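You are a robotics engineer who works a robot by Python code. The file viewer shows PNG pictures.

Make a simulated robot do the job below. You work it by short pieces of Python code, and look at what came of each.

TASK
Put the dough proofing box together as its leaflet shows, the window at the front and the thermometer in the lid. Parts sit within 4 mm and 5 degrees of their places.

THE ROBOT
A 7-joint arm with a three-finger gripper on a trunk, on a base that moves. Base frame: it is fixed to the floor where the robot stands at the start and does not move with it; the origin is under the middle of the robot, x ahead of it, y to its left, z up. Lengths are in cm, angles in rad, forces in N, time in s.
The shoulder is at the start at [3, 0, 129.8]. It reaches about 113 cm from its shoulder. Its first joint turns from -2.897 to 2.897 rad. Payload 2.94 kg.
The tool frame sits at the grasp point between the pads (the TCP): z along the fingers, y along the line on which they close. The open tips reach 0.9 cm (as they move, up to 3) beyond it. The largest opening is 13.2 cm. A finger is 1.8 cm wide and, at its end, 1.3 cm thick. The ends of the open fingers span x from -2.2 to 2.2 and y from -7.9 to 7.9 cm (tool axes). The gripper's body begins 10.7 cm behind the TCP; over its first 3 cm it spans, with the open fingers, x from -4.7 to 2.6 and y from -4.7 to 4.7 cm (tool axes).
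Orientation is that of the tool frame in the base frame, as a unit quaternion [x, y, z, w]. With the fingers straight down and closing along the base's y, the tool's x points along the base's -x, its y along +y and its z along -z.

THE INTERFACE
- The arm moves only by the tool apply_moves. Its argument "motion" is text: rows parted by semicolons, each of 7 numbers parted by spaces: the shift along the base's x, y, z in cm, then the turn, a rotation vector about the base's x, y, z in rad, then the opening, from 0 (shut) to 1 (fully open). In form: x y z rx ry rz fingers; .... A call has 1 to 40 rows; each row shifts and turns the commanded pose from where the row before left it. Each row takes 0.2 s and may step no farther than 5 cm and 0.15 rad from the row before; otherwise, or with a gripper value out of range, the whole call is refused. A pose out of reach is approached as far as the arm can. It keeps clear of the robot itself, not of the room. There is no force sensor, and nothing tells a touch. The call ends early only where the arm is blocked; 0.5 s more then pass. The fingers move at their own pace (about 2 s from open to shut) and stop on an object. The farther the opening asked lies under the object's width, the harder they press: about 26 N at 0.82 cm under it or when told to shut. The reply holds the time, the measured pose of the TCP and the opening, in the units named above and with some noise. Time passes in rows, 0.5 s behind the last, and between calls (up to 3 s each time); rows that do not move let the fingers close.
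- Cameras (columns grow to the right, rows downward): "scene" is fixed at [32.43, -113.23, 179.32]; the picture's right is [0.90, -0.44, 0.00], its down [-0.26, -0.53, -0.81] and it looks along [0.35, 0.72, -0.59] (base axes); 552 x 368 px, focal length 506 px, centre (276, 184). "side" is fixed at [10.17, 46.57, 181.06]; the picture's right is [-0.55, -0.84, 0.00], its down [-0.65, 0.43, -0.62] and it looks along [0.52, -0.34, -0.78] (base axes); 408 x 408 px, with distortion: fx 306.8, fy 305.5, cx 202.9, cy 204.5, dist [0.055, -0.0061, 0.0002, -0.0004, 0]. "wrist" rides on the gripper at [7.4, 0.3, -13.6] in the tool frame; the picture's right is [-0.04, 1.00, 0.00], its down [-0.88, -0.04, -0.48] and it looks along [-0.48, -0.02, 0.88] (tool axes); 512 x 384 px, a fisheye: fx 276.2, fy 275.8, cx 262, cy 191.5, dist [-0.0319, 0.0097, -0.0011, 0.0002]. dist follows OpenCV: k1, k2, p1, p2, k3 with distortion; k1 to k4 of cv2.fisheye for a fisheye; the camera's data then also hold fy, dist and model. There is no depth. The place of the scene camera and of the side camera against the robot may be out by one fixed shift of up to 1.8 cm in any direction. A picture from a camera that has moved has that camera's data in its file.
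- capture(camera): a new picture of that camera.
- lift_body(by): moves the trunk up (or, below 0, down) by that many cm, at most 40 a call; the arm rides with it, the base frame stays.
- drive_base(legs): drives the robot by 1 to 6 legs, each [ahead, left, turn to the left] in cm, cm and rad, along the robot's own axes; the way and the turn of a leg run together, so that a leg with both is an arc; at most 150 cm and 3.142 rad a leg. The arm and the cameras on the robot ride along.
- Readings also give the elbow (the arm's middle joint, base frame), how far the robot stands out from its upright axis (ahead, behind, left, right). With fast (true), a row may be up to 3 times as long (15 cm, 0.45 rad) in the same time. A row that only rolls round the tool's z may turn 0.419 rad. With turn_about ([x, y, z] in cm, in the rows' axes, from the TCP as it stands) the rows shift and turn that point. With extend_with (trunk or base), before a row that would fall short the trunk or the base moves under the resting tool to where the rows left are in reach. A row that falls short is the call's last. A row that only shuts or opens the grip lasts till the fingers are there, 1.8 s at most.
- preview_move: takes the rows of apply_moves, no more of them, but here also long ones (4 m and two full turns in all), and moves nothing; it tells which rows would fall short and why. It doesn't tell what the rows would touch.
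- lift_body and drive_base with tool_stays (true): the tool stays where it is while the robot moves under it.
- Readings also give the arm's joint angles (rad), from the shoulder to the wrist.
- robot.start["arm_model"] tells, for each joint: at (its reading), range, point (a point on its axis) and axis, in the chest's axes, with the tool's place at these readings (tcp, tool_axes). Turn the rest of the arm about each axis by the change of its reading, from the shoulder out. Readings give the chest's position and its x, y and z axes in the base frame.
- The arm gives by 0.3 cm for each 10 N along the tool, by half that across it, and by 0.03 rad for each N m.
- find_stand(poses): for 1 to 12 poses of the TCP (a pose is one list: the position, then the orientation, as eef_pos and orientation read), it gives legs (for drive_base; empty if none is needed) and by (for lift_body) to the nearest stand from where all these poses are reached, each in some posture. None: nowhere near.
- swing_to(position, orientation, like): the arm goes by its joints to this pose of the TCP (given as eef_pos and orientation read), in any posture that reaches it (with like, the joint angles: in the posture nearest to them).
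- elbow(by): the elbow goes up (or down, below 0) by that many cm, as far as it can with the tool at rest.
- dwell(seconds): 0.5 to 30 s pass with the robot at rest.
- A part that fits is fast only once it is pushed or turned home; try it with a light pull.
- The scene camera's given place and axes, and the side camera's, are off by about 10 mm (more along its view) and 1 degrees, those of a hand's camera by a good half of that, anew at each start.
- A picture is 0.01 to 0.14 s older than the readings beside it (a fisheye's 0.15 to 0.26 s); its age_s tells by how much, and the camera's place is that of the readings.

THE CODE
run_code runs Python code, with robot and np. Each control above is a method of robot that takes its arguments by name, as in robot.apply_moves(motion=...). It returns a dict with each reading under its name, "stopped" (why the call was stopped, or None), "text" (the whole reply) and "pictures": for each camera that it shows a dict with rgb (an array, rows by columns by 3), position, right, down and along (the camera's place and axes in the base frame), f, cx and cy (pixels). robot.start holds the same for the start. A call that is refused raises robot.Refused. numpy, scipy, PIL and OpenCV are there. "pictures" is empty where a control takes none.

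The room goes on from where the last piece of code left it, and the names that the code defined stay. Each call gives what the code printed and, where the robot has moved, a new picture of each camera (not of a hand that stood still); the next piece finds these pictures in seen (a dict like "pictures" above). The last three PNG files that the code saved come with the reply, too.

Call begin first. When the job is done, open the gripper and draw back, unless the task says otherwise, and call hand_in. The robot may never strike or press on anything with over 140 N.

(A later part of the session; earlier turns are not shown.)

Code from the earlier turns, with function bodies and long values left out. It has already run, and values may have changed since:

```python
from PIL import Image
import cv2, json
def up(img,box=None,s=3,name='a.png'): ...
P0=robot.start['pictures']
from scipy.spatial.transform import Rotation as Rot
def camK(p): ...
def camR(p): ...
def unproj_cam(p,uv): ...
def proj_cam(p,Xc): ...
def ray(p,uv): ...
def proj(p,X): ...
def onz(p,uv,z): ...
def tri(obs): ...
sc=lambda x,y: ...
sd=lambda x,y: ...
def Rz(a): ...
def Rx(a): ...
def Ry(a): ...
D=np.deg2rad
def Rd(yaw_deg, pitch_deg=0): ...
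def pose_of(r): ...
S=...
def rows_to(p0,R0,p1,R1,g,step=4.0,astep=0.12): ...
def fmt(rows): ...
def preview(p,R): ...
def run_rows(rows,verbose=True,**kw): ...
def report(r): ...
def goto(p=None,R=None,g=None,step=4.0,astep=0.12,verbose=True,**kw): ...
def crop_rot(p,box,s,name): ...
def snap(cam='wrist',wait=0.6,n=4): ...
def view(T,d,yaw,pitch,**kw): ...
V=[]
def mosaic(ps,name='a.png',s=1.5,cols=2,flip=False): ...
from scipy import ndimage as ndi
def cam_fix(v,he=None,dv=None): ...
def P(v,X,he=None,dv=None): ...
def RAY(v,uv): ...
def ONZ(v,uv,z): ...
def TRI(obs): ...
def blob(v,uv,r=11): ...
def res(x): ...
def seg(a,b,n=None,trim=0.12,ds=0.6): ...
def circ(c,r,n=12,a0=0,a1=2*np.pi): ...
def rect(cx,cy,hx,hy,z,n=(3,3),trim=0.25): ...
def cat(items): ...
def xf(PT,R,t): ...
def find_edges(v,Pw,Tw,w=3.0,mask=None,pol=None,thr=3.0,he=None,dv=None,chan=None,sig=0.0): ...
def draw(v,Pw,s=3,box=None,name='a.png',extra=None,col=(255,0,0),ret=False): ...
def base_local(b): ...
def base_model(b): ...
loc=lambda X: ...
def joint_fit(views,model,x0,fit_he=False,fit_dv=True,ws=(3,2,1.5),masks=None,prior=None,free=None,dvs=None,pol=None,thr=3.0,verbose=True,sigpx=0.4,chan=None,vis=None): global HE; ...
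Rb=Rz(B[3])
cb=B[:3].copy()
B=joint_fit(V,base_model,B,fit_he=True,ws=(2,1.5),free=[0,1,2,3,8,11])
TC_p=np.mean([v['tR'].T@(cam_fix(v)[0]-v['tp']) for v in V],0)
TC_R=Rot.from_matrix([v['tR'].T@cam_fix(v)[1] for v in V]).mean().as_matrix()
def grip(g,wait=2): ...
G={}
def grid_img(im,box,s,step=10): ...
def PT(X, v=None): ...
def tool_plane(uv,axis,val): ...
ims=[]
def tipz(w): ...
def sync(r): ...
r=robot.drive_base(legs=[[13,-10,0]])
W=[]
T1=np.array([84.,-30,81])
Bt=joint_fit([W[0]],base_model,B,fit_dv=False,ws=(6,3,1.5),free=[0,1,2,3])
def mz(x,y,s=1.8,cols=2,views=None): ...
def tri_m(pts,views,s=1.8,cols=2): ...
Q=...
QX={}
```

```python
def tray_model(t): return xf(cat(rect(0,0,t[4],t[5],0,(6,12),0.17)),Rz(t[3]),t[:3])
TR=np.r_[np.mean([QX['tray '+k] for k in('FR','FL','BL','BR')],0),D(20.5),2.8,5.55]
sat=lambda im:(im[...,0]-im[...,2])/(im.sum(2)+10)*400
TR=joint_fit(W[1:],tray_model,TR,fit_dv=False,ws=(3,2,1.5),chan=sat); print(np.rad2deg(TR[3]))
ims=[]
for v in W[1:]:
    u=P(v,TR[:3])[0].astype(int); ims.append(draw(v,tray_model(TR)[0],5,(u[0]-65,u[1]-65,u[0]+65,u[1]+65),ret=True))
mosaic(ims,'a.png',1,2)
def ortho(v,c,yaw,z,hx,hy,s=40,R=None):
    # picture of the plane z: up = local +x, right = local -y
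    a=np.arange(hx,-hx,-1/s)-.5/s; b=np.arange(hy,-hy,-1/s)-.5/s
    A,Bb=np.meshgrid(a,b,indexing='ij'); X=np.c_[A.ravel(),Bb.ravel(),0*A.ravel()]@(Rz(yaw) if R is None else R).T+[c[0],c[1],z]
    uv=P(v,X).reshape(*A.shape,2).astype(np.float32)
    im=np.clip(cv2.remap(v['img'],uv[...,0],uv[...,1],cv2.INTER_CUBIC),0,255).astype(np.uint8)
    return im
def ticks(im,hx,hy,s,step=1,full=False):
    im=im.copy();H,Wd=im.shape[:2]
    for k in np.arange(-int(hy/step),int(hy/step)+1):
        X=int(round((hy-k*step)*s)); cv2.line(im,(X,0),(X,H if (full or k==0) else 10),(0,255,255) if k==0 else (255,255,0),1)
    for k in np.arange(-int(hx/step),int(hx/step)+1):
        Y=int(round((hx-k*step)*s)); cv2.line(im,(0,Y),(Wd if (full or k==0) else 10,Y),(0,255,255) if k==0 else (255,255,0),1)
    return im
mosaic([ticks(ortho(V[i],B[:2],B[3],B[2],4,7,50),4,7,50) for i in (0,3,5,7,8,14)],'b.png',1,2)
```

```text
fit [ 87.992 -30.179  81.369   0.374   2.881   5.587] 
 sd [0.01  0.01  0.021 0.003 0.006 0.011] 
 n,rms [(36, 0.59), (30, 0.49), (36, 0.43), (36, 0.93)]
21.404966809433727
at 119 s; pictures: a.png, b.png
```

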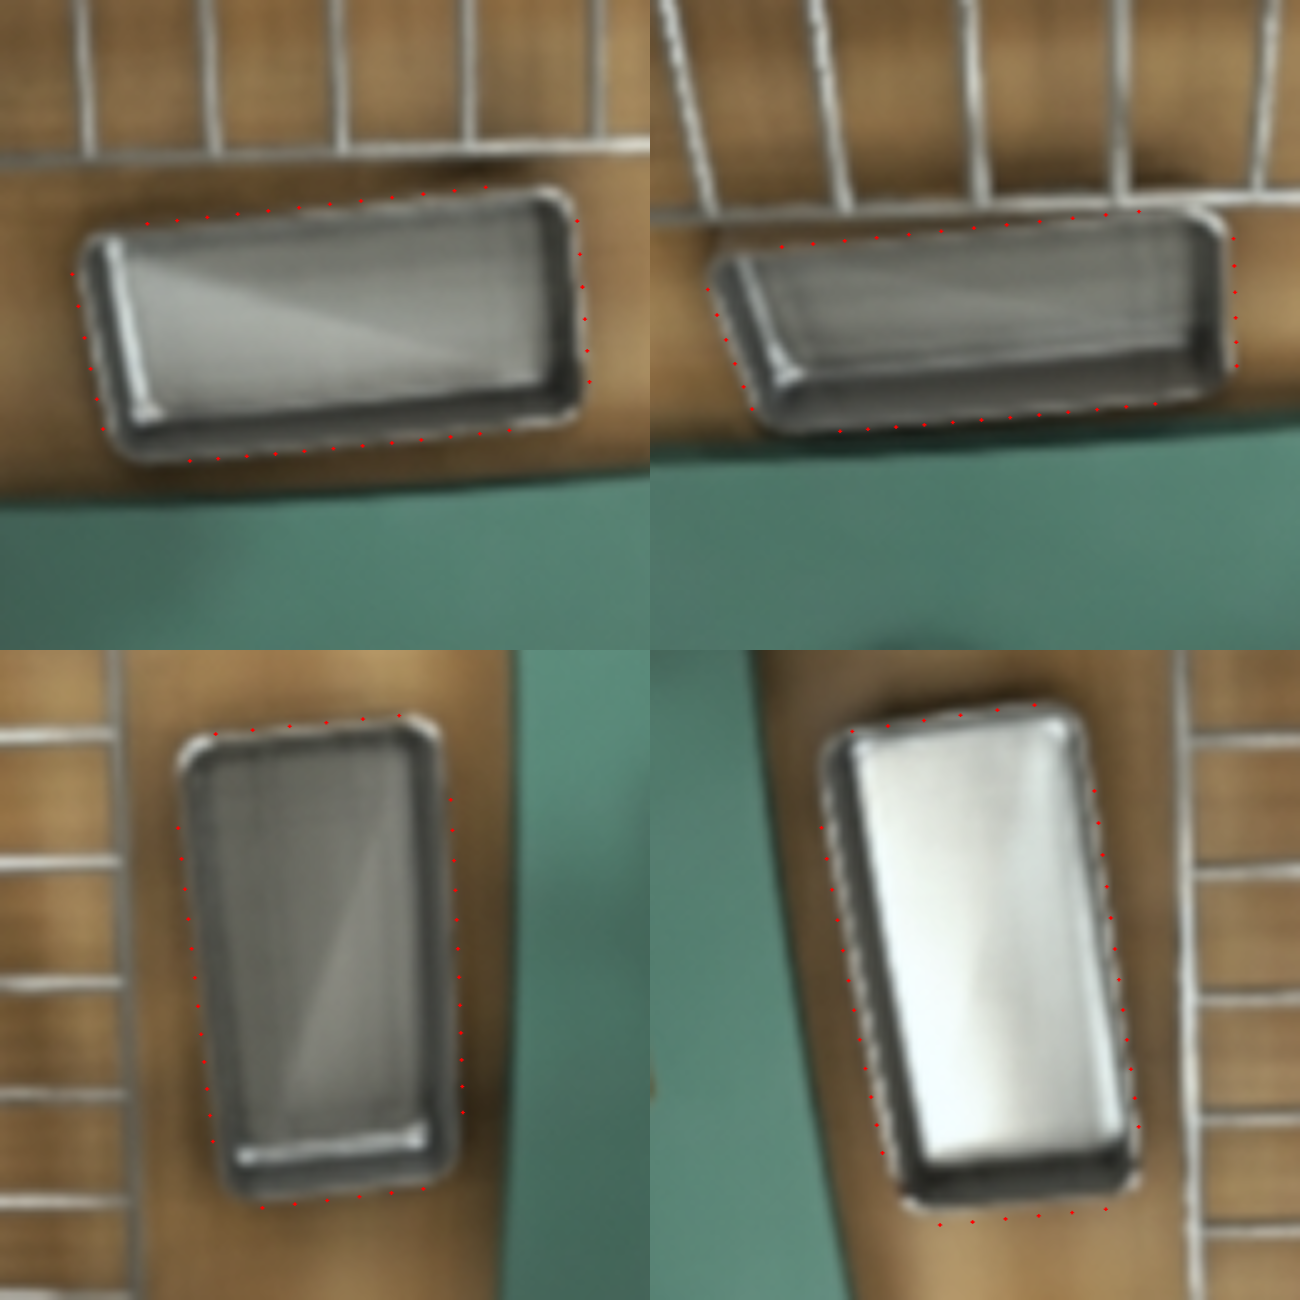

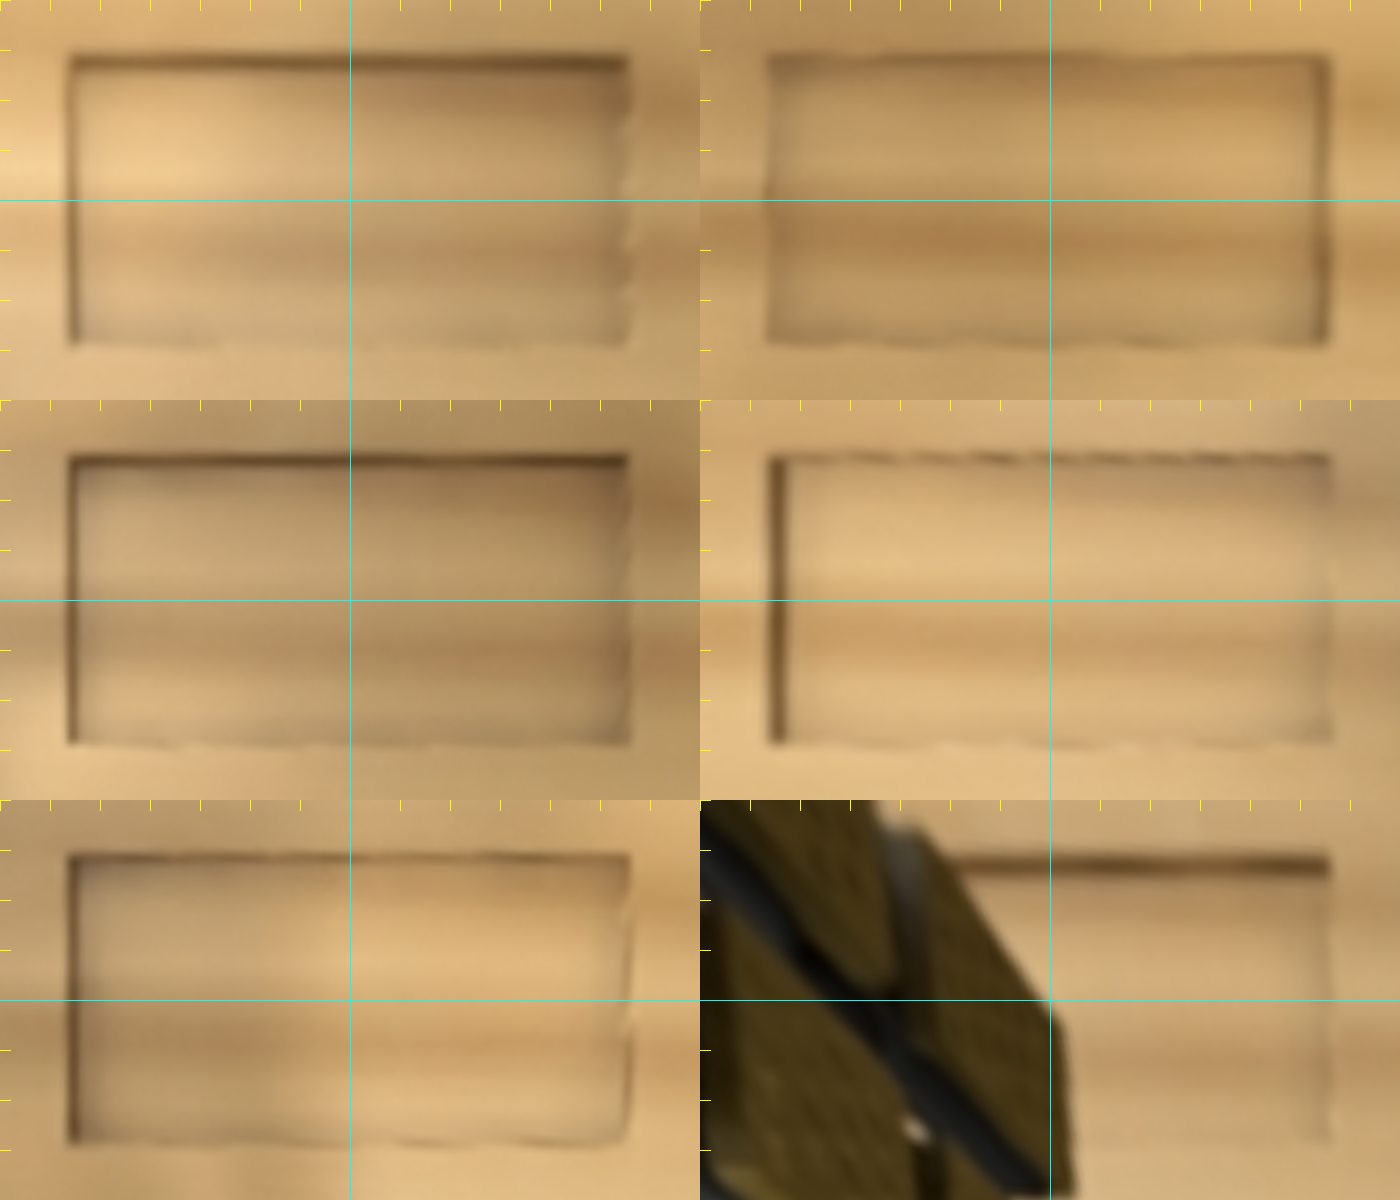

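```python
def tool_of(v):
    o,R=cam_fix(v); Rt=R@TC_R.T; return o-Rt@TC_p,Rt
def tool_now():
    v=dict(robot.capture(camera='wrist')['pictures']['wrist']); return tool_of(v)
def rv(R): return Rot.from_matrix(R).as_rotvec()
def servo(p,R,it=3,step=4.0,tol=0.04,astep=0.12,verbose=True):
    p=np.array(p,float)
    for k in range(it):
        pc,Rc=tool_now(); dp=p-pc; dR=R@Rc.T
        if k>0 and np.linalg.norm(dp)<tol and np.linalg.norm(rv(dR))<0.0015: break
        r=goto(S['p']+dp,dR@S['R'],step=step,astep=astep,verbose=False)
        if r['stopped']: break
        S['last']=robot.dwell(seconds=0.5)
    pc,Rc=tool_now()
    if verbose: print('servo at',pc,'err',pc-p,np.rad2deg(rv(Rc@R.T)).round(2),'eef',S['last']['eef_pos'],'q',S['last']['joint angles'])
    return pc,Rc
grip(1.0)
goto([86,-31,96],Rd(21.4,0),verbose=False)
servo([TR[0],TR[1],86.5],Rd(21.4))
v=snap(); 
t2=joint_fit([v],tray_model,TR,fit_dv=False,ws=(3,2,1.5),chan=sat,free=[0,1,3]); print(np.rad2deg(t2[3]))
draw(v,tray_model(t2)[0],3,None,'a.png')
```

```text
servo at [ 88.193 -30.111  86.56 ] err [0.201 0.068 0.06 ] [-0.2   0.06  0.06] eef [88.12, -30.15, 86.48] q [0.279, 1.066, 0.323, 0.986, -0.005, 0.759, -0.646]
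fit [ 88.129 -30.147  81.369   0.374   2.881   5.587] 
 sd [0.01  0.014 0.004] 
 n,rms [(32, 0.48)]
21.421501057739484
at 127 s; pictures: scene, wrist, side, a.png
```

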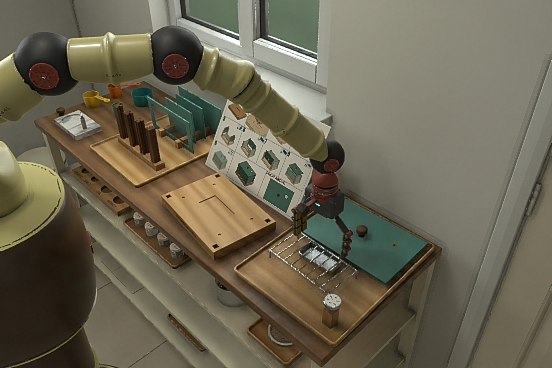

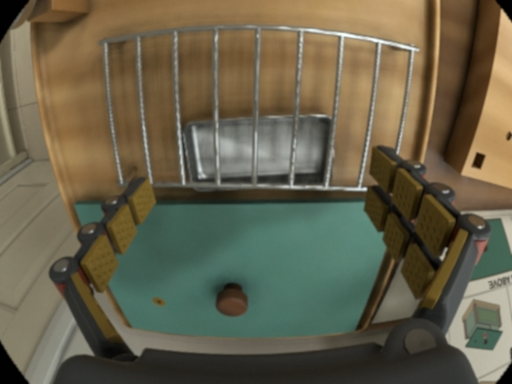

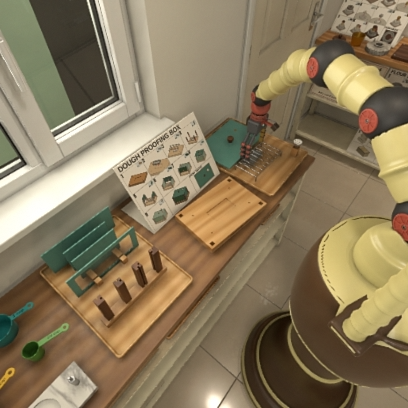

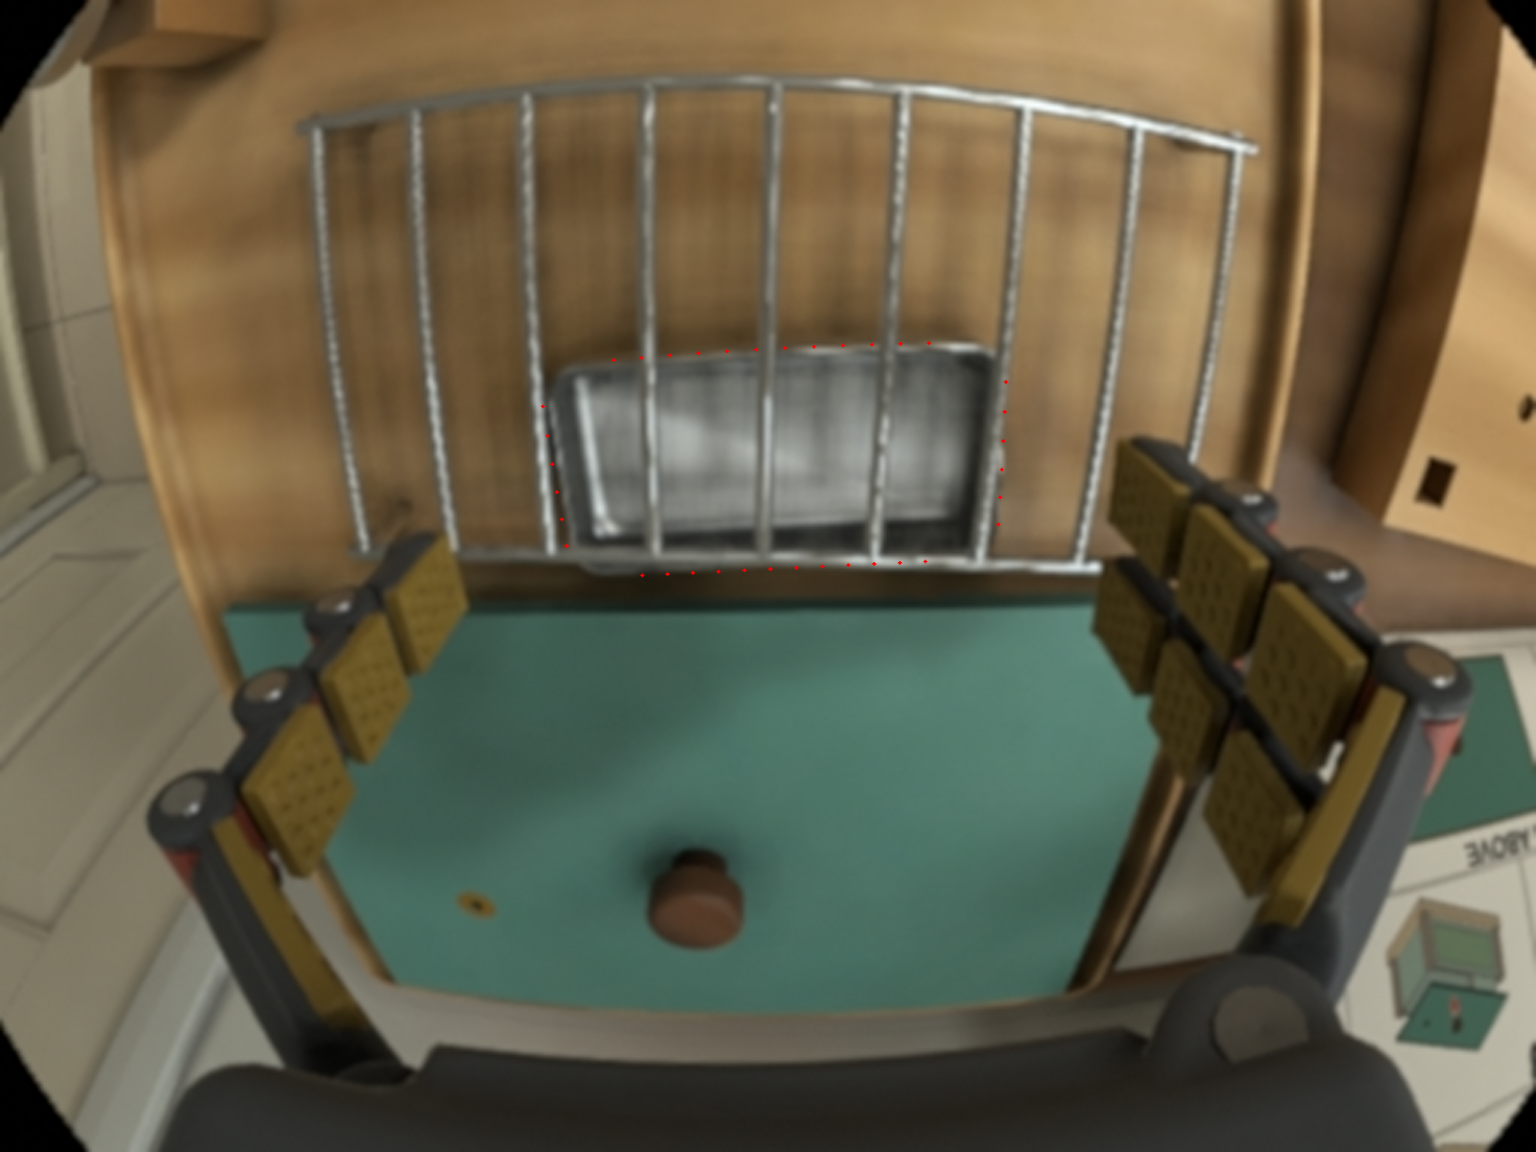

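```python
print(S['last']['t'],S['p'],S['last']['eef_pos'])
vH=v
goto(S['p']+[0,0,8])
W2=[]
for d,yaw,pitch in [(14,18,-15),(12,18,12),(14,-72,-10)]:
    W2.append(view(T1,d,yaw,pitch))
mosaic(W2+[vH],s=1.8)
a=snap('scene',0); mosaic([P0['scene']['rgb'][180:350,220:450],a['rgb'][180:350,220:450]],'b.png',4,2)
```

```text
127.3 [ 88.421 -30.188  86.273] [88.12, -30.16, 86.48]
t 128.2 pos [ 88.15 -30.16  94.14] err [-0.271  0.028 -0.133] rot err deg [-0.04  0.05  0.02] open 13.14 q [0.279, 0.939, 0.312, 1.054, -0.005, 0.829, -0.646]
t 129.3 pos [ 80.49 -30.72  95.02] err [-0.359  0.009  0.399] rot err deg [ 0.06 -0.09 -0.01] open 13.14 q [0.267, 0.909, 0.321, 1.114, -0.162, 1.016, -0.475]
t 131.3 pos [ 76.18 -32.3   90.19] err [-0.364 -0.13   0.041] rot err deg [-0.04  0.02 -0.06] open 13.14 q [0.422, 0.663, 0.59, 1.407, 0.417, 0.347, -1.115]
t 135.3 pos [ 82.48 -25.73  94.53] err [-0.428  0.002  0.241] rot err deg [ 0.01  0.07 -0.1 ] open 13.14 q [0.297, 0.876, 0.314, 1.225, 0.197, 0.829, 0.822]
at 136 s; pictures: scene, wrist, side, a.png, b.png
```

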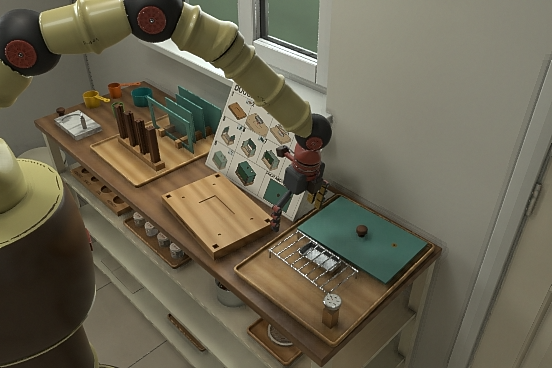

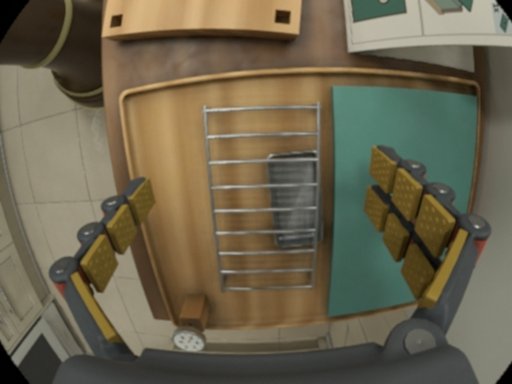

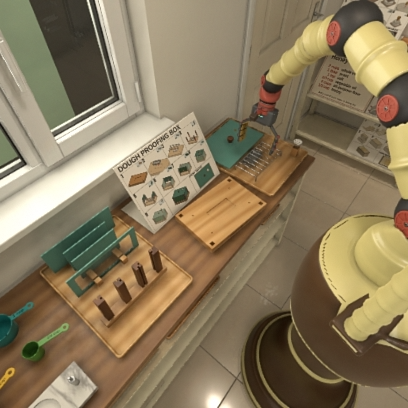

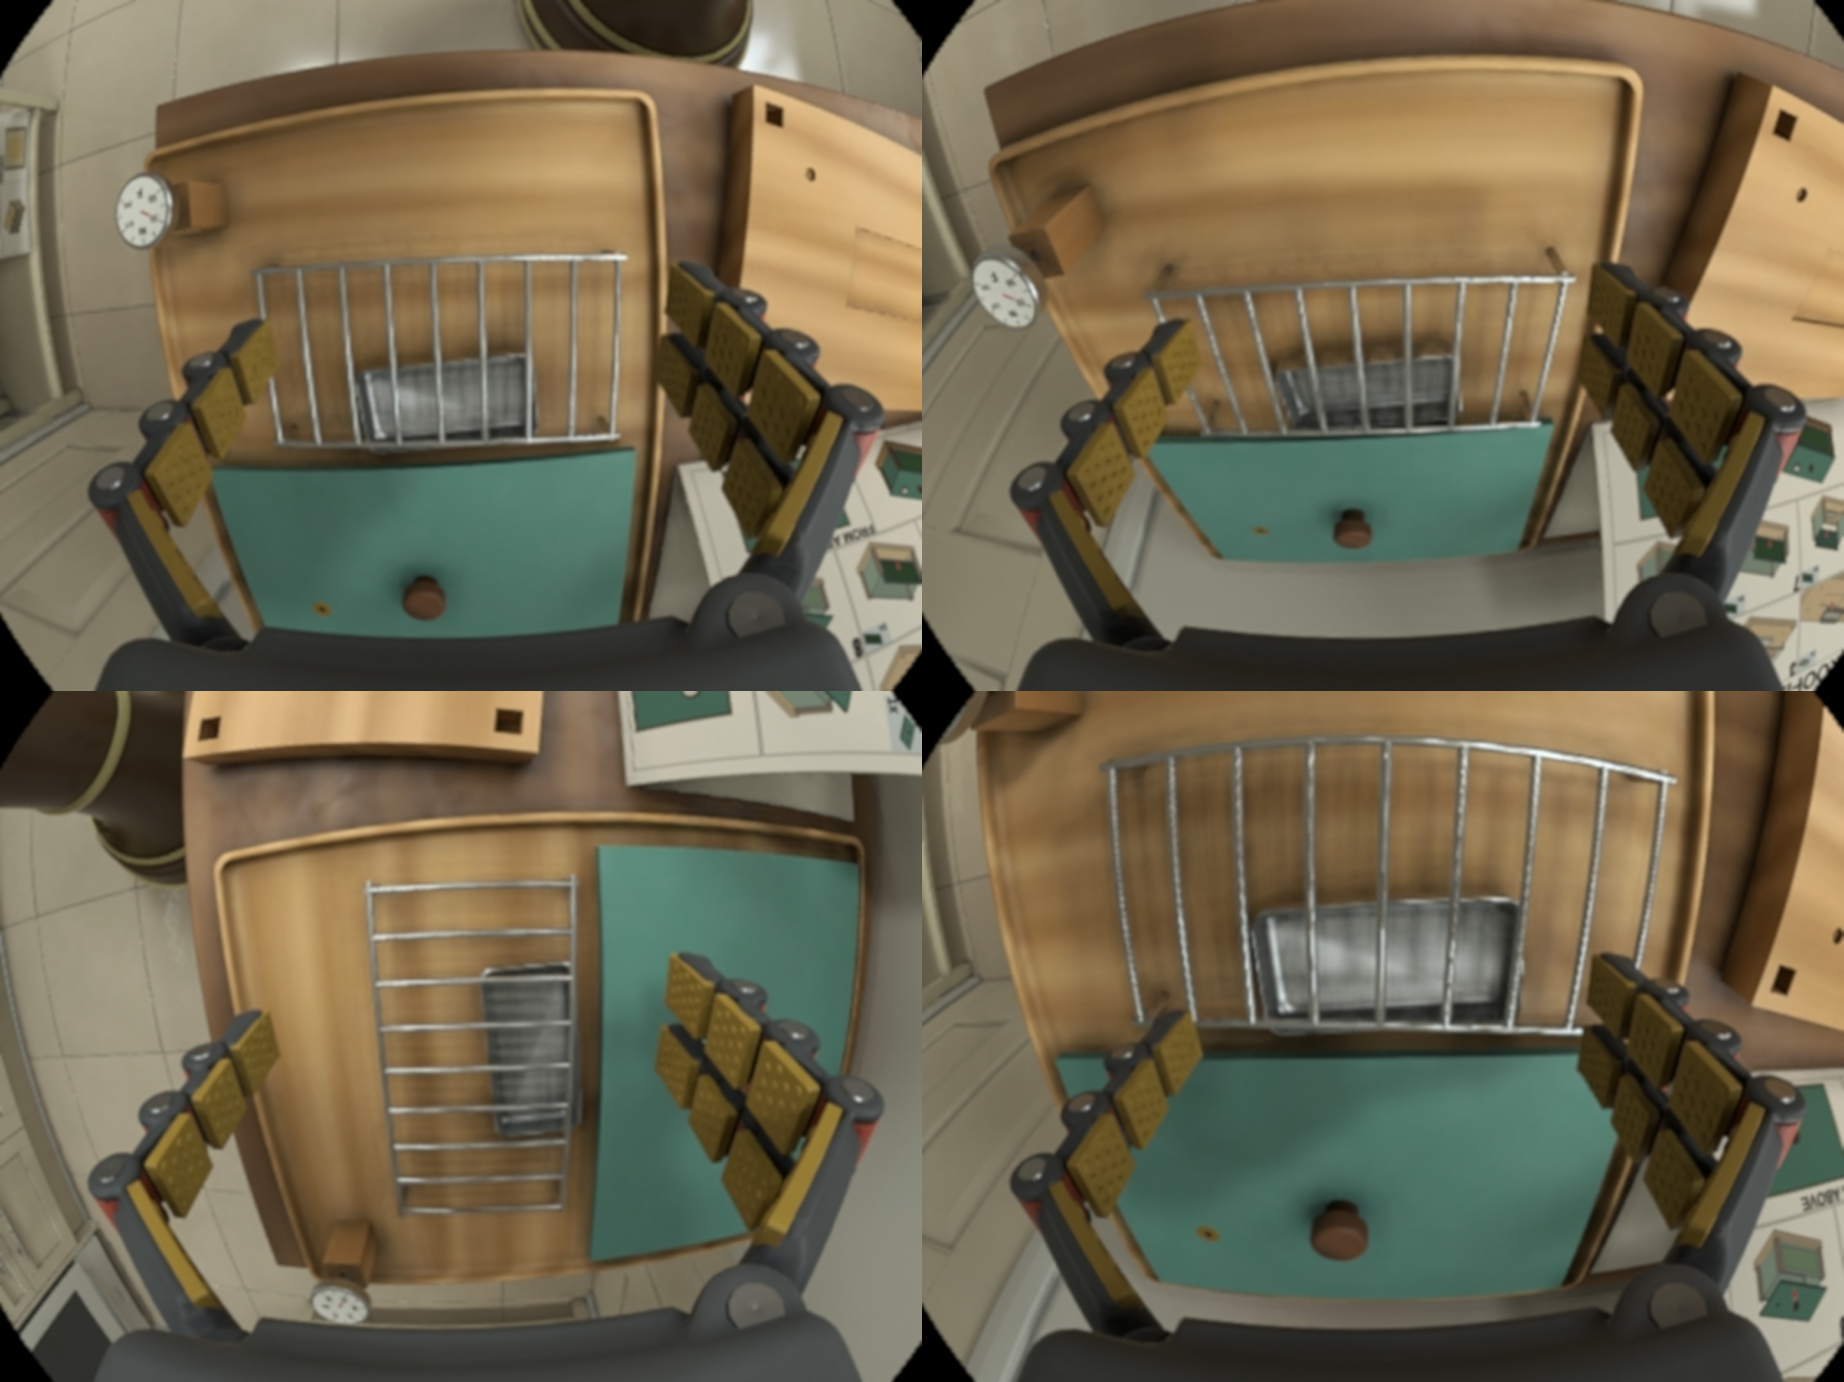

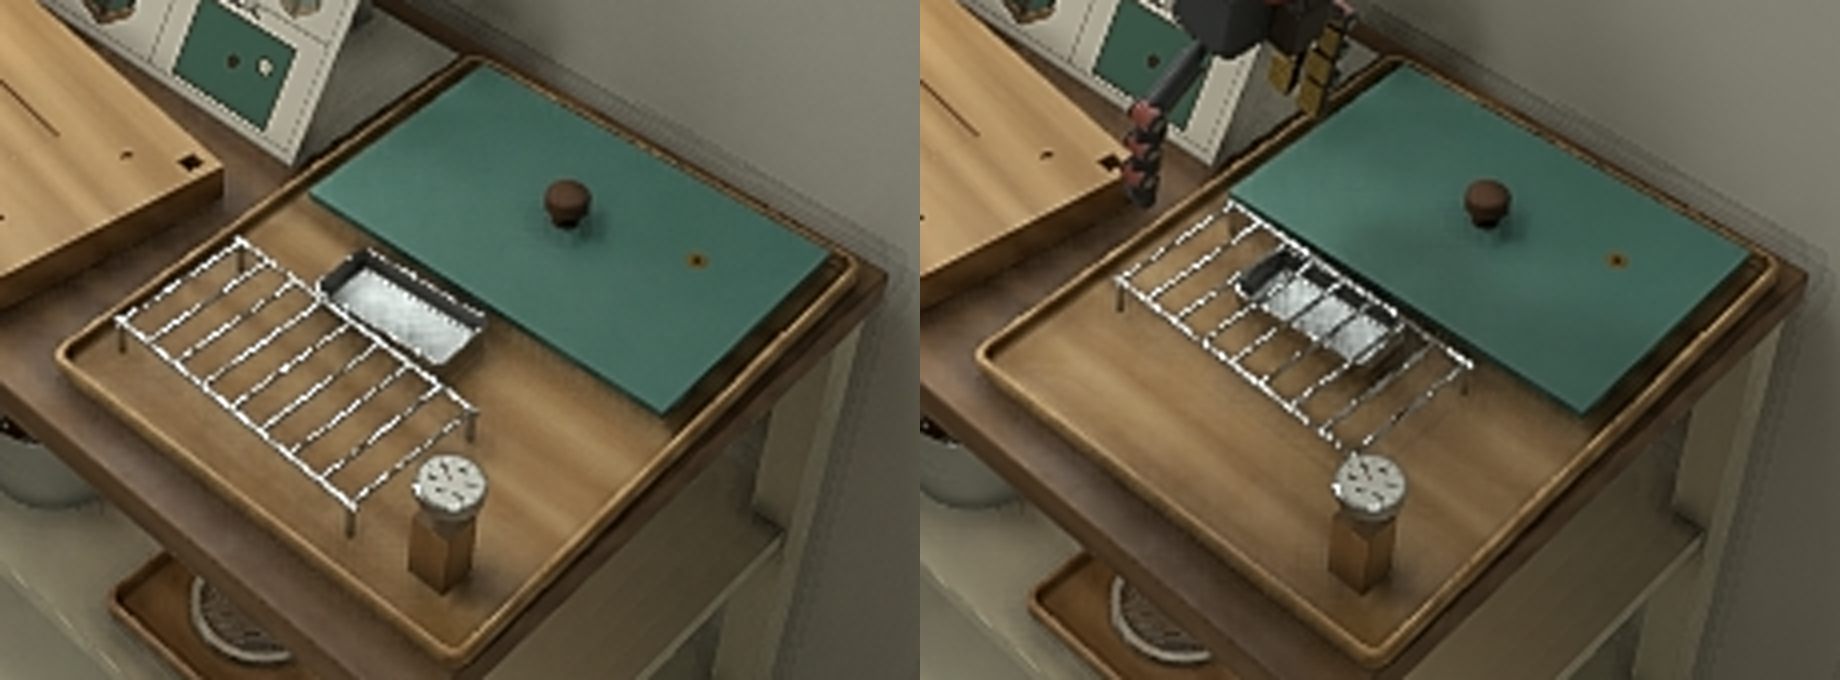

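```python
find_edges0=find_edges
MODE={'ridge':False}
def find_edges(v,Pw,Tw,w=3.0,mask=None,pol=None,thr=3.0,he=None,dv=None,chan=None):
    if not MODE['ridge']: return find_edges0(v,Pw,Tw,w,mask,pol,thr,he,dv,chan)
    uv=P(v,Pw,he,dv); t=P(v,Pw+0.02*Tw,he,dv)-uv; t/=np.maximum(np.linalg.norm(t,axis=1),1e-9)[:,None]; nr=np.c_[-t[:,1],t[:,0]]
    ss=np.arange(-w-6,w+6.01,0.25); img=np.ascontiguousarray(chan(v['img']),np.float32); prof=0
    for k in(-1,0,1):
        q=uv[:,None,:]+ss[None,:,None]*nr[:,None,:]+k*t[:,None,:]
        prof=prof+cv2.remap(img,q[...,0].astype(np.float32),q[...,1].astype(np.float32),cv2.INTER_CUBIC,borderMode=cv2.BORDER_REPLICATE)/3
    sg=MODE.get('sig',1.6)*4
    mag=-ndi.gaussian_filter1d(prof,sg,axis=1,order=2)*sg*sg
    k=np.where(np.abs(ss)<=w,mag,-1e9).argmax(1); i=np.arange(len(k))
    a,b,c=mag[i,k-1],mag[i,k],mag[i,k+1]; ok=(b>=a)&(b>=c)&(b>thr)
    s=ss[k]+0.25*np.clip(0.5*(a-c)/np.minimum(a-2*b+c,-1e-9),-1,1); e=uv+s[:,None]*nr
    H,Wd=img.shape; ok&=(e[:,0]>3)&(e[:,0]<Wd-4)&(e[:,1]>3)&(e[:,1]<H-4)
    if mask is not None:
        ei=np.clip(np.round(e).astype(int),0,[Wd-1,H-1]); ok&=~mask[ei[:,1],ei[:,0]]
    return e,nr,ok,b
def rack_local(k):
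    it=[]
    for sx in(-1,1):
        for j in range(8): it.append(seg((sx*k[6],k[7]*(j/4-1),k[8]),(sx*k[6],k[7]*((j+1)/4-1),k[8]),2,0.35))
    for j in range(9): it.append(seg((-k[6],k[7]*(j/4-1),0),(k[6],k[7]*(j/4-1),0),6,0.12))
    return cat(it)
def PR(k): return Rz(k[3])@Ry(k[4])@Rx(k[5])
def rack_model(k): return xf(rack_local(k),PR(k),k[:3])
grey=lambda im:1.6*im[...,2]-0.9*im[...,0]
def ridge_fit(*a,**kw):
    MODE['ridge']=True
    try: return joint_fit(*a,**kw)
    finally: MODE['ridge']=False
K0=np.r_[np.mean([QX['rack '+k] for k in('FR','FL','BL','BR')],0),D(16.4),0,0,5.5,10.5,0]
K0=ridge_fit(W[1:],rack_model,K0,fit_dv=False,chan=grey,ws=(4,2,2)); print(np.rad2deg(K0[3:6]))
c4=[tri_m(p,W2+[vH])[0] for p in ([(259,272),(1154,297),(403,1212),(1111,766)],[(620,257),(1567,279),(369,889),(1665,779)],[(615,437),(1535,425),(573,884)],[(279,443),(563,1207),(1140,1023)])]
print(np.array(c4))
K1=K0.copy(); K1[:2]=np.mean(c4,0)[:2]
K1=ridge_fit(W2+[vH],rack_model,K1,fit_dv=False,chan=grey,ws=(5,3,2,2)); print(np.rad2deg(K1[3:6]))
mosaic([draw(v,rack_model(K1)[0],2.5,(80,10,440,330),ret=True) for v in W2+[vH]],s=1)
```

```text
fit [ 78.456 -32.62   82.166   0.287  -0.004   0.004   5.494  10.607   0.287] 
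 sd [0.004 0.004 0.014 0.001 0.002 0.001 0.005 0.007 0.02 ] 
 n,rms [(86, 0.91), (84, 0.48), (83, 0.21), (81, 0.16)]
[16.432 -0.245  0.204]
[[ 82.722 -43.146  82.451]
 [ 76.564 -23.021  82.526]
 [ 87.04  -19.837  82.63 ]
 [ 93.291 -40.032  82.463]]
fit [ 84.882 -31.398  82.84    0.295   0.007   0.001   5.544  10.342  -0.495] 
 sd [0.008 0.006 0.019 0.001 0.002 0.001 0.007 0.011 0.024] 
 n,rms [(83, 0.56), (61, 0.85), (85, 0.3), (79, 0.48)]
[16.913  0.395  0.052]
at 136 s; pictures: a.png
```

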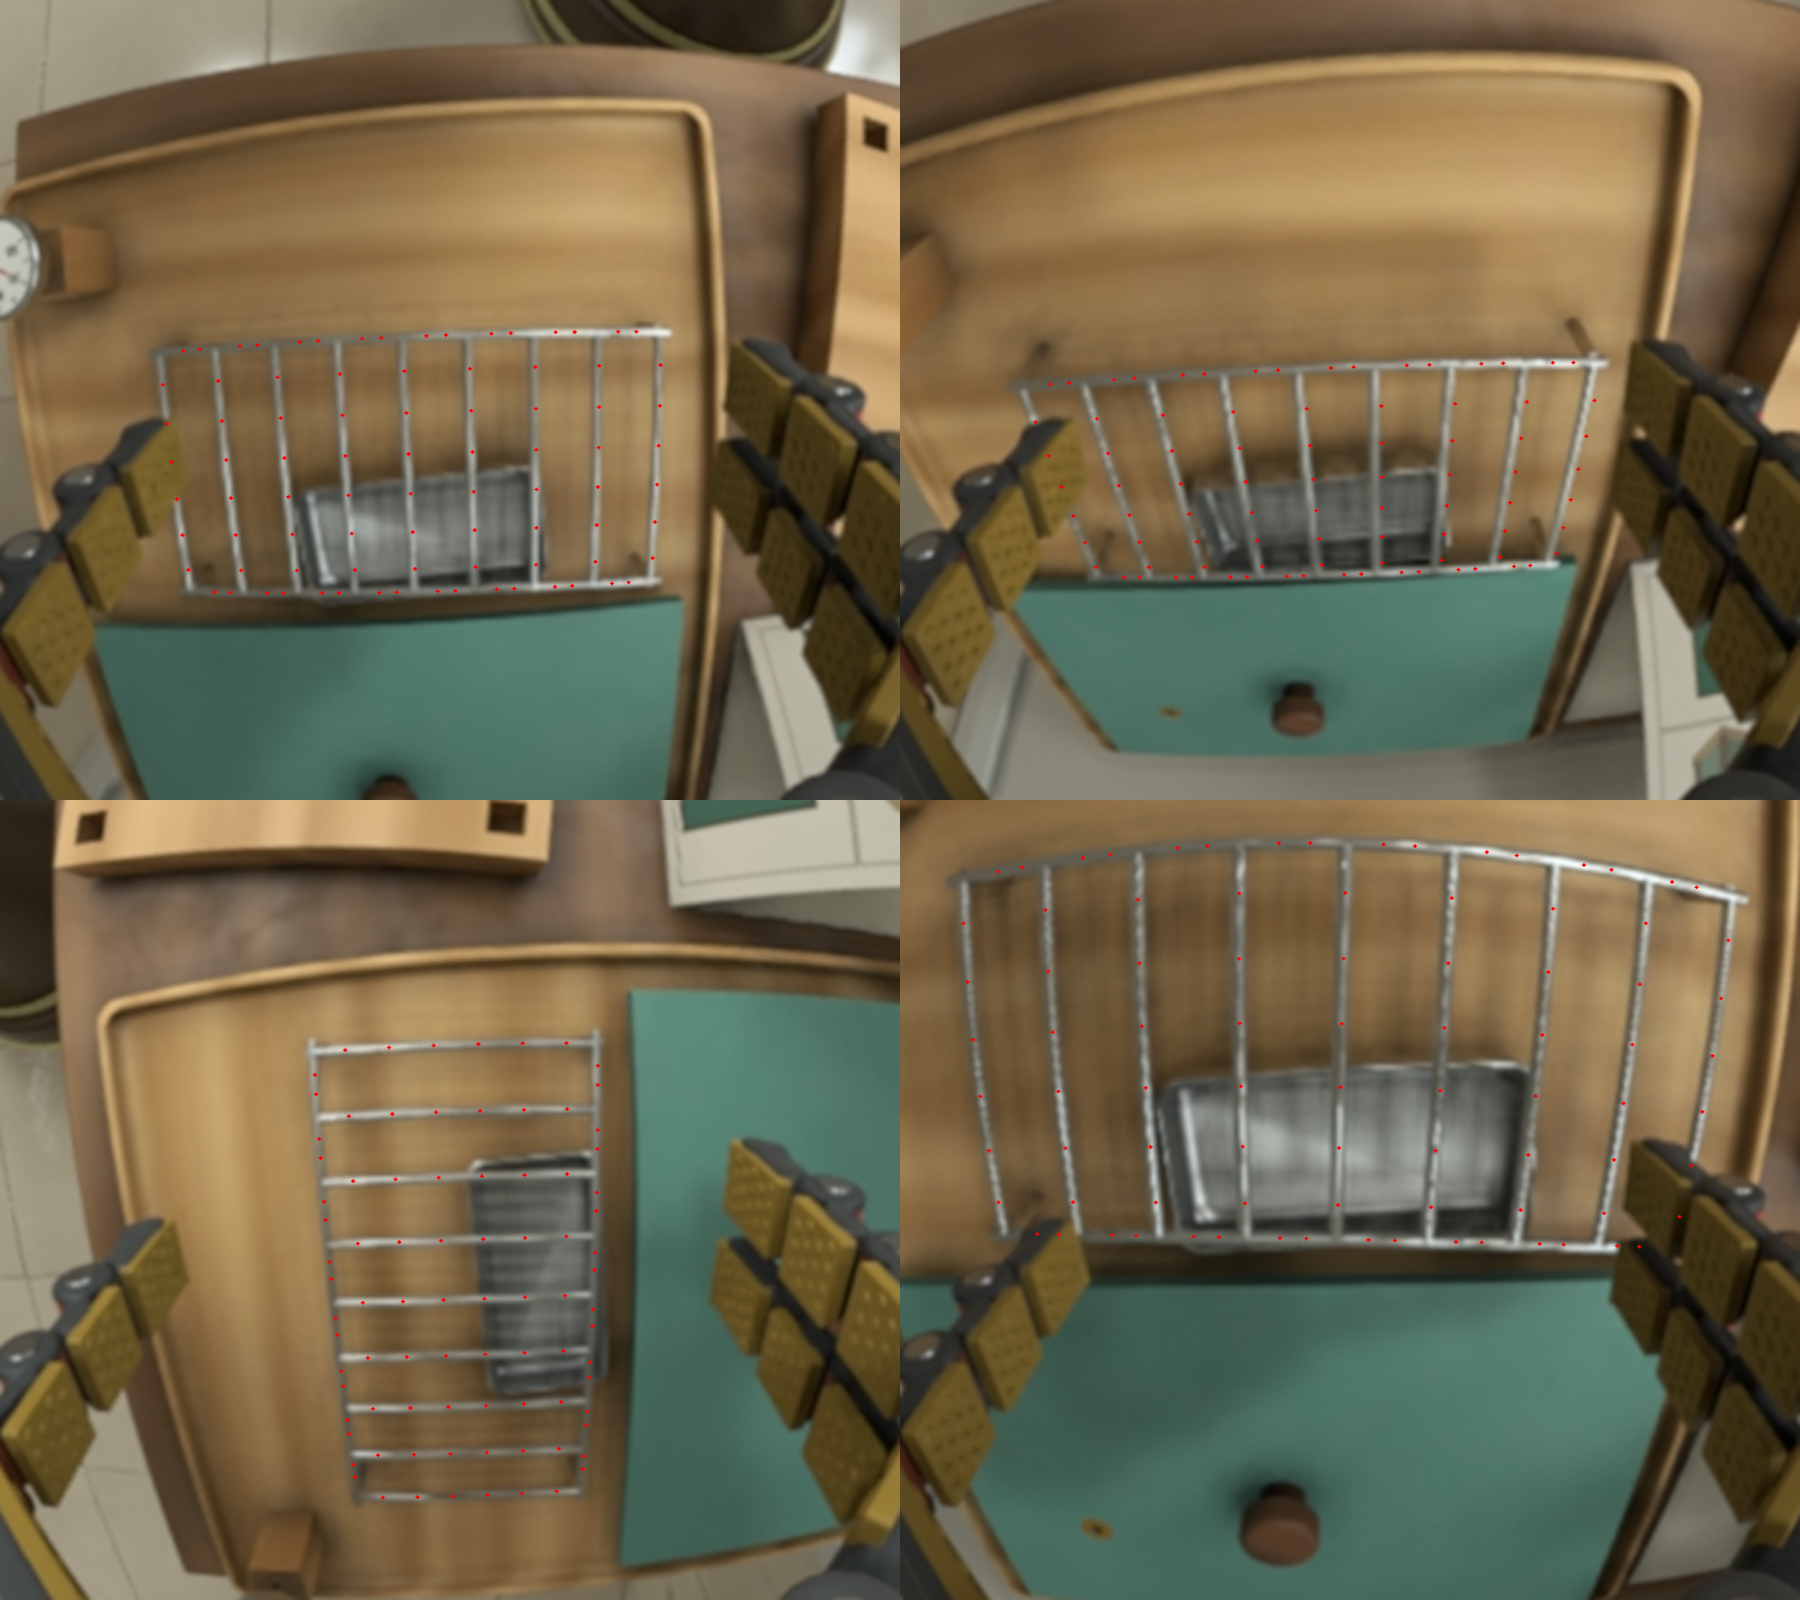

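```python
K1[4:]=[0,0,5.5,10.5,0]; K0[4:]=K1[4:]
K1=ridge_fit(W2+[vH],rack_model,K1,chan=grey,ws=(3,2),free=[0,1,2,3]); print(np.rad2deg(K1[3]))
K0=ridge_fit(W[1:],rack_model,K0,chan=grey,ws=(3,2),free=[0,1,2,3]); print(np.rad2deg(K0[3]))
print([v['dv'][:3].round(2) for v in W[1:]+W2+[vH]])
Rg=Rd(np.rad2deg(K1[3])-90)
goto([K1[0],K1[1],90],Rg,verbose=False)
servo([K1[0],K1[1],86],Rg,it=2)
v=snap()
k=ridge_fit([v],rack_model,K1,fit_dv=False,chan=grey,ws=(5,3,2),free=[0,1,2,3]); print(np.rad2deg(k[3]))
draw(v,rack_model(k)[0],2.5,None,'a.png')
```

```text
fit [ 84.886 -31.504  82.461   0.295   0.      0.      5.5    10.5     0.   ] 
 sd [0.033 0.033 0.029 0.001] 
 n,rms [(83, 0.17), (83, 0.2), (85, 0.18), (79, 0.21)]
16.918629032129388
fit [ 78.448 -32.635  82.445   0.287   0.      0.      5.5    10.5     0.   ] 
 sd [0.034 0.033 0.029 0.001] 
 n,rms [(86, 0.1), (84, 0.13), (84, 0.14), (80, 0.13)]
16.441861401247643
[array([-0.01, -0.05,  0.  ]), array([-0.  ,  0.02, -0.05]), array([ 0.02, -0.02,  0.04]), array([-0.01,  0.04,  0.01]), array([ 0.  , -0.01,  0.03]), array([-0.04,  0.06,  0.07]), array([ 0.01,  0.04, -0.02]), array([ 0.03, -0.08, -0.08])]
servo at [ 84.911 -31.606  85.934] err [ 0.025 -0.101 -0.066] [-0.21  0.22  0.25] eef [84.7, -31.56, 86.04] q [0.312, 1.035, 0.321, 1.103, -0.007, 0.677, 0.967]
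fit [ 84.943 -31.499  82.287   0.293   0.      0.      5.5    10.5     0.   ] 
 sd [0.006 0.006 0.011 0.001] 
 n,rms [(83, 0.24)]
16.809531436392962
at 141 s; pictures: scene, wrist, side, a.png
```

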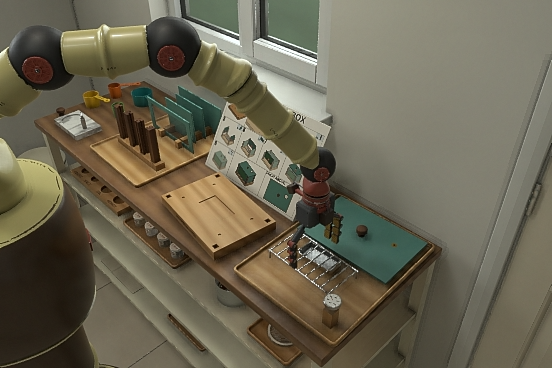

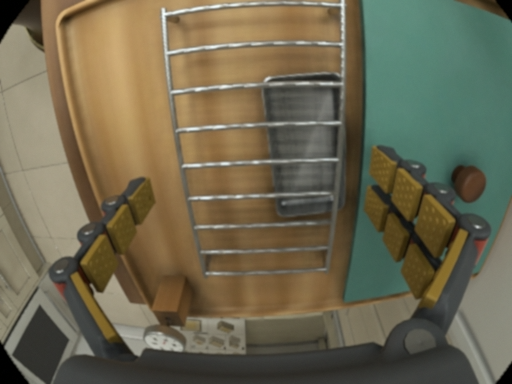

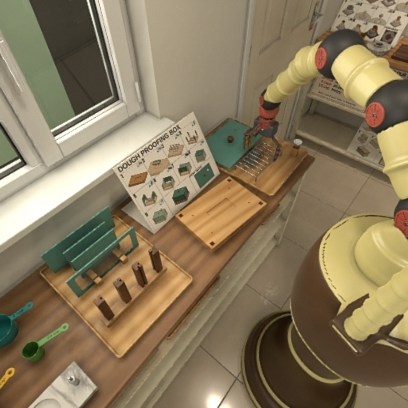

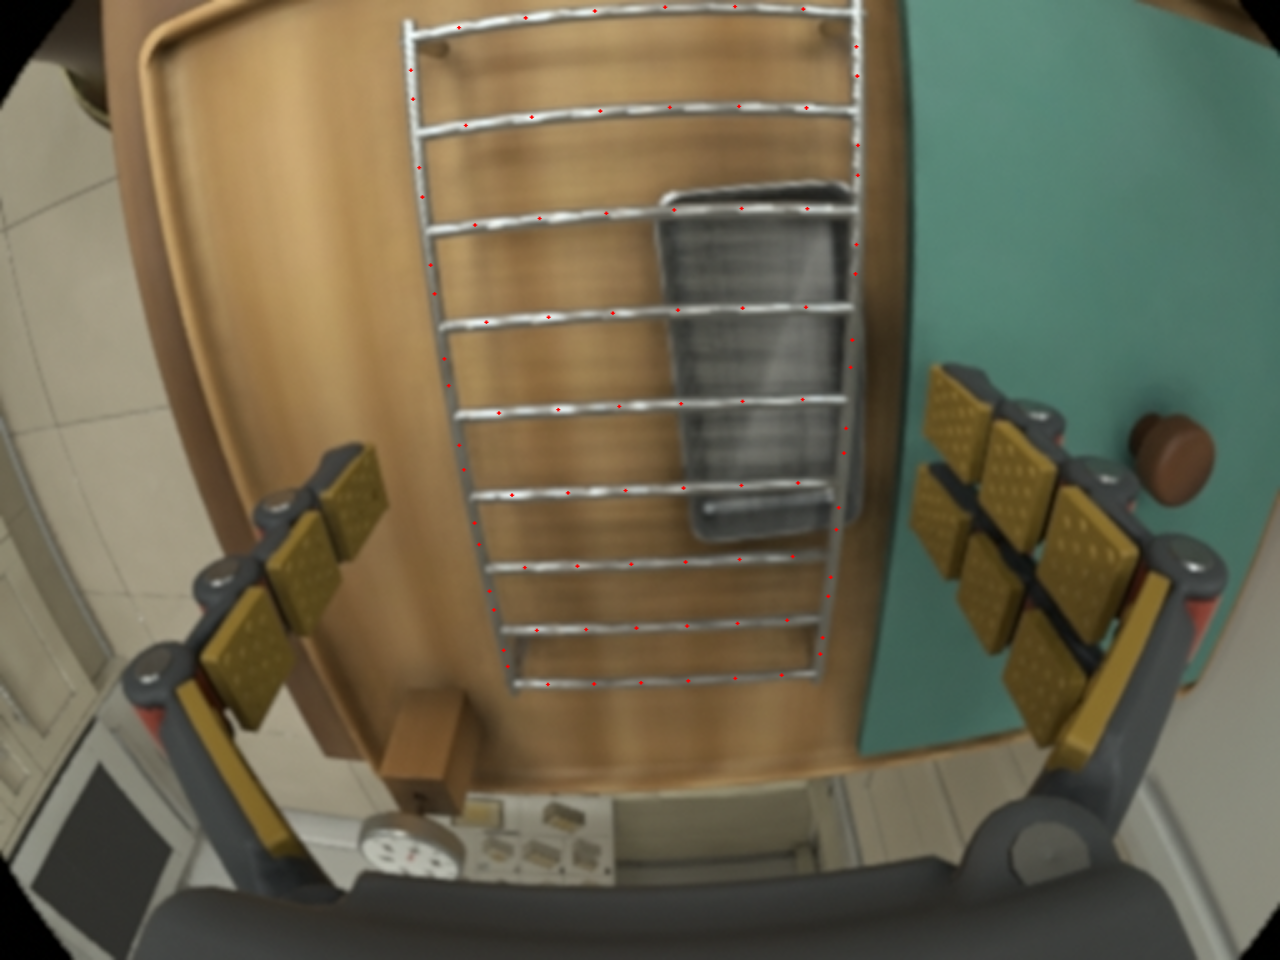

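```python
def rel_move(v,p,R,step=1.5,**kw):
    # bring the tool from where picture v has it to (p,R), as a relative move
    pc,Rc=tool_of(v); return goto(v['cp']+np.array(p)-pc,R@Rc.T@v['cR'],step=step,**kw)
def in_tool(v,k):
    pc,Rc=tool_of(v); return Rc.T@(k[:3]-pc),Rc.T@PR(k)
rel_move(v,k[:3]+[0,0,0.72],Rd(np.rad2deg(k[3])-90))
v=snap(); k[2]=82.45
k=ridge_fit([v],rack_model,k,fit_dv=False,chan=grey,ws=(5,3,2),free=[0,1,2,3,4,5]); print(in_tool(v,k))
r=grip(10.3/13.2,4); report(r)
v=snap(); va=v
k=ridge_fit([v],rack_model,k,fit_dv=False,chan=grey,ws=(5,3,2),free=[0,1,2,3,4,5]); print(in_tool(v,k))
goto(S['p']+[0,0,3],step=1)
v=snap(); k[2]+=3
k=ridge_fit([v],rack_model,k,fit_dv=False,chan=grey,ws=(5,3,2),free=[0,1,2,3,4,5]); print(in_tool(v,k))
mosaic([va,draw(v,rack_model(k)[0],1,None,ret=True)],s=1.8)
```

```text
t 141.9 pos [ 84.94 -31.38  83.23] err [-0.181  0.197  0.199] rot err deg [ 0.22  0.01 -0.17] open 13.14 q [0.311, 1.087, 0.326, 1.066, 0.005, 0.651, 0.967]
fit [ 84.843 -31.549  82.533   0.294  -0.007   0.002   5.5    10.5     0.   ] 
 sd [0.008 0.006 0.01  0.001 0.003 0.001] 
 n,rms [(82, 0.27)]
(array([-0.141, -0.267,  0.707]), array([[ 0.003,  1.   , -0.002],
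       [ 1.   , -0.003, -0.002],
       [-0.002, -0.002, -1.   ]]))
t 144.5 pos [ 84.81 -31.38  83.3 ] err [-0.311  0.197  0.269] rot err deg [ 0.13  0.08 -0.17] open 11.34 q [0.311, 1.089, 0.325, 1.066, 0.005, 0.653, 0.967]
fit [ 85.038 -31.499  82.501   0.291  -0.001  -0.      5.5    10.5     0.   ] 
 sd [0.009 0.006 0.01  0.001 0.003 0.001] 
 n,rms [(82, 0.3)]
(array([-0.168,  0.008,  0.772]), array([[-0.002,  1.   , -0.001],
       [ 1.   ,  0.002,  0.002],
       [ 0.002, -0.001, -1.   ]]))
t 146.1 pos [ 84.67 -31.36  86.26] err [-0.451  0.217  0.229] rot err deg [ 0.22  0.01 -0.17] open 11.34 q [0.312, 1.025, 0.33, 1.11, 0.007, 0.668, 0.965]
fit [ 84.868 -31.687  85.376   0.291  -0.004   0.001   5.5    10.5     0.   ] 
 sd [0.008 0.006 0.01  0.001 0.003 0.001] 
 n,rms [(82, 0.29)]
(array([-0.171, -0.009,  0.786]), array([[-0.002,  1.   ,  0.001],
       [ 1.   ,  0.002, -0.   ],
       [-0.   ,  0.001, -1.   ]]))
at 147 s; pictures: scene, wrist, side, a.png
```

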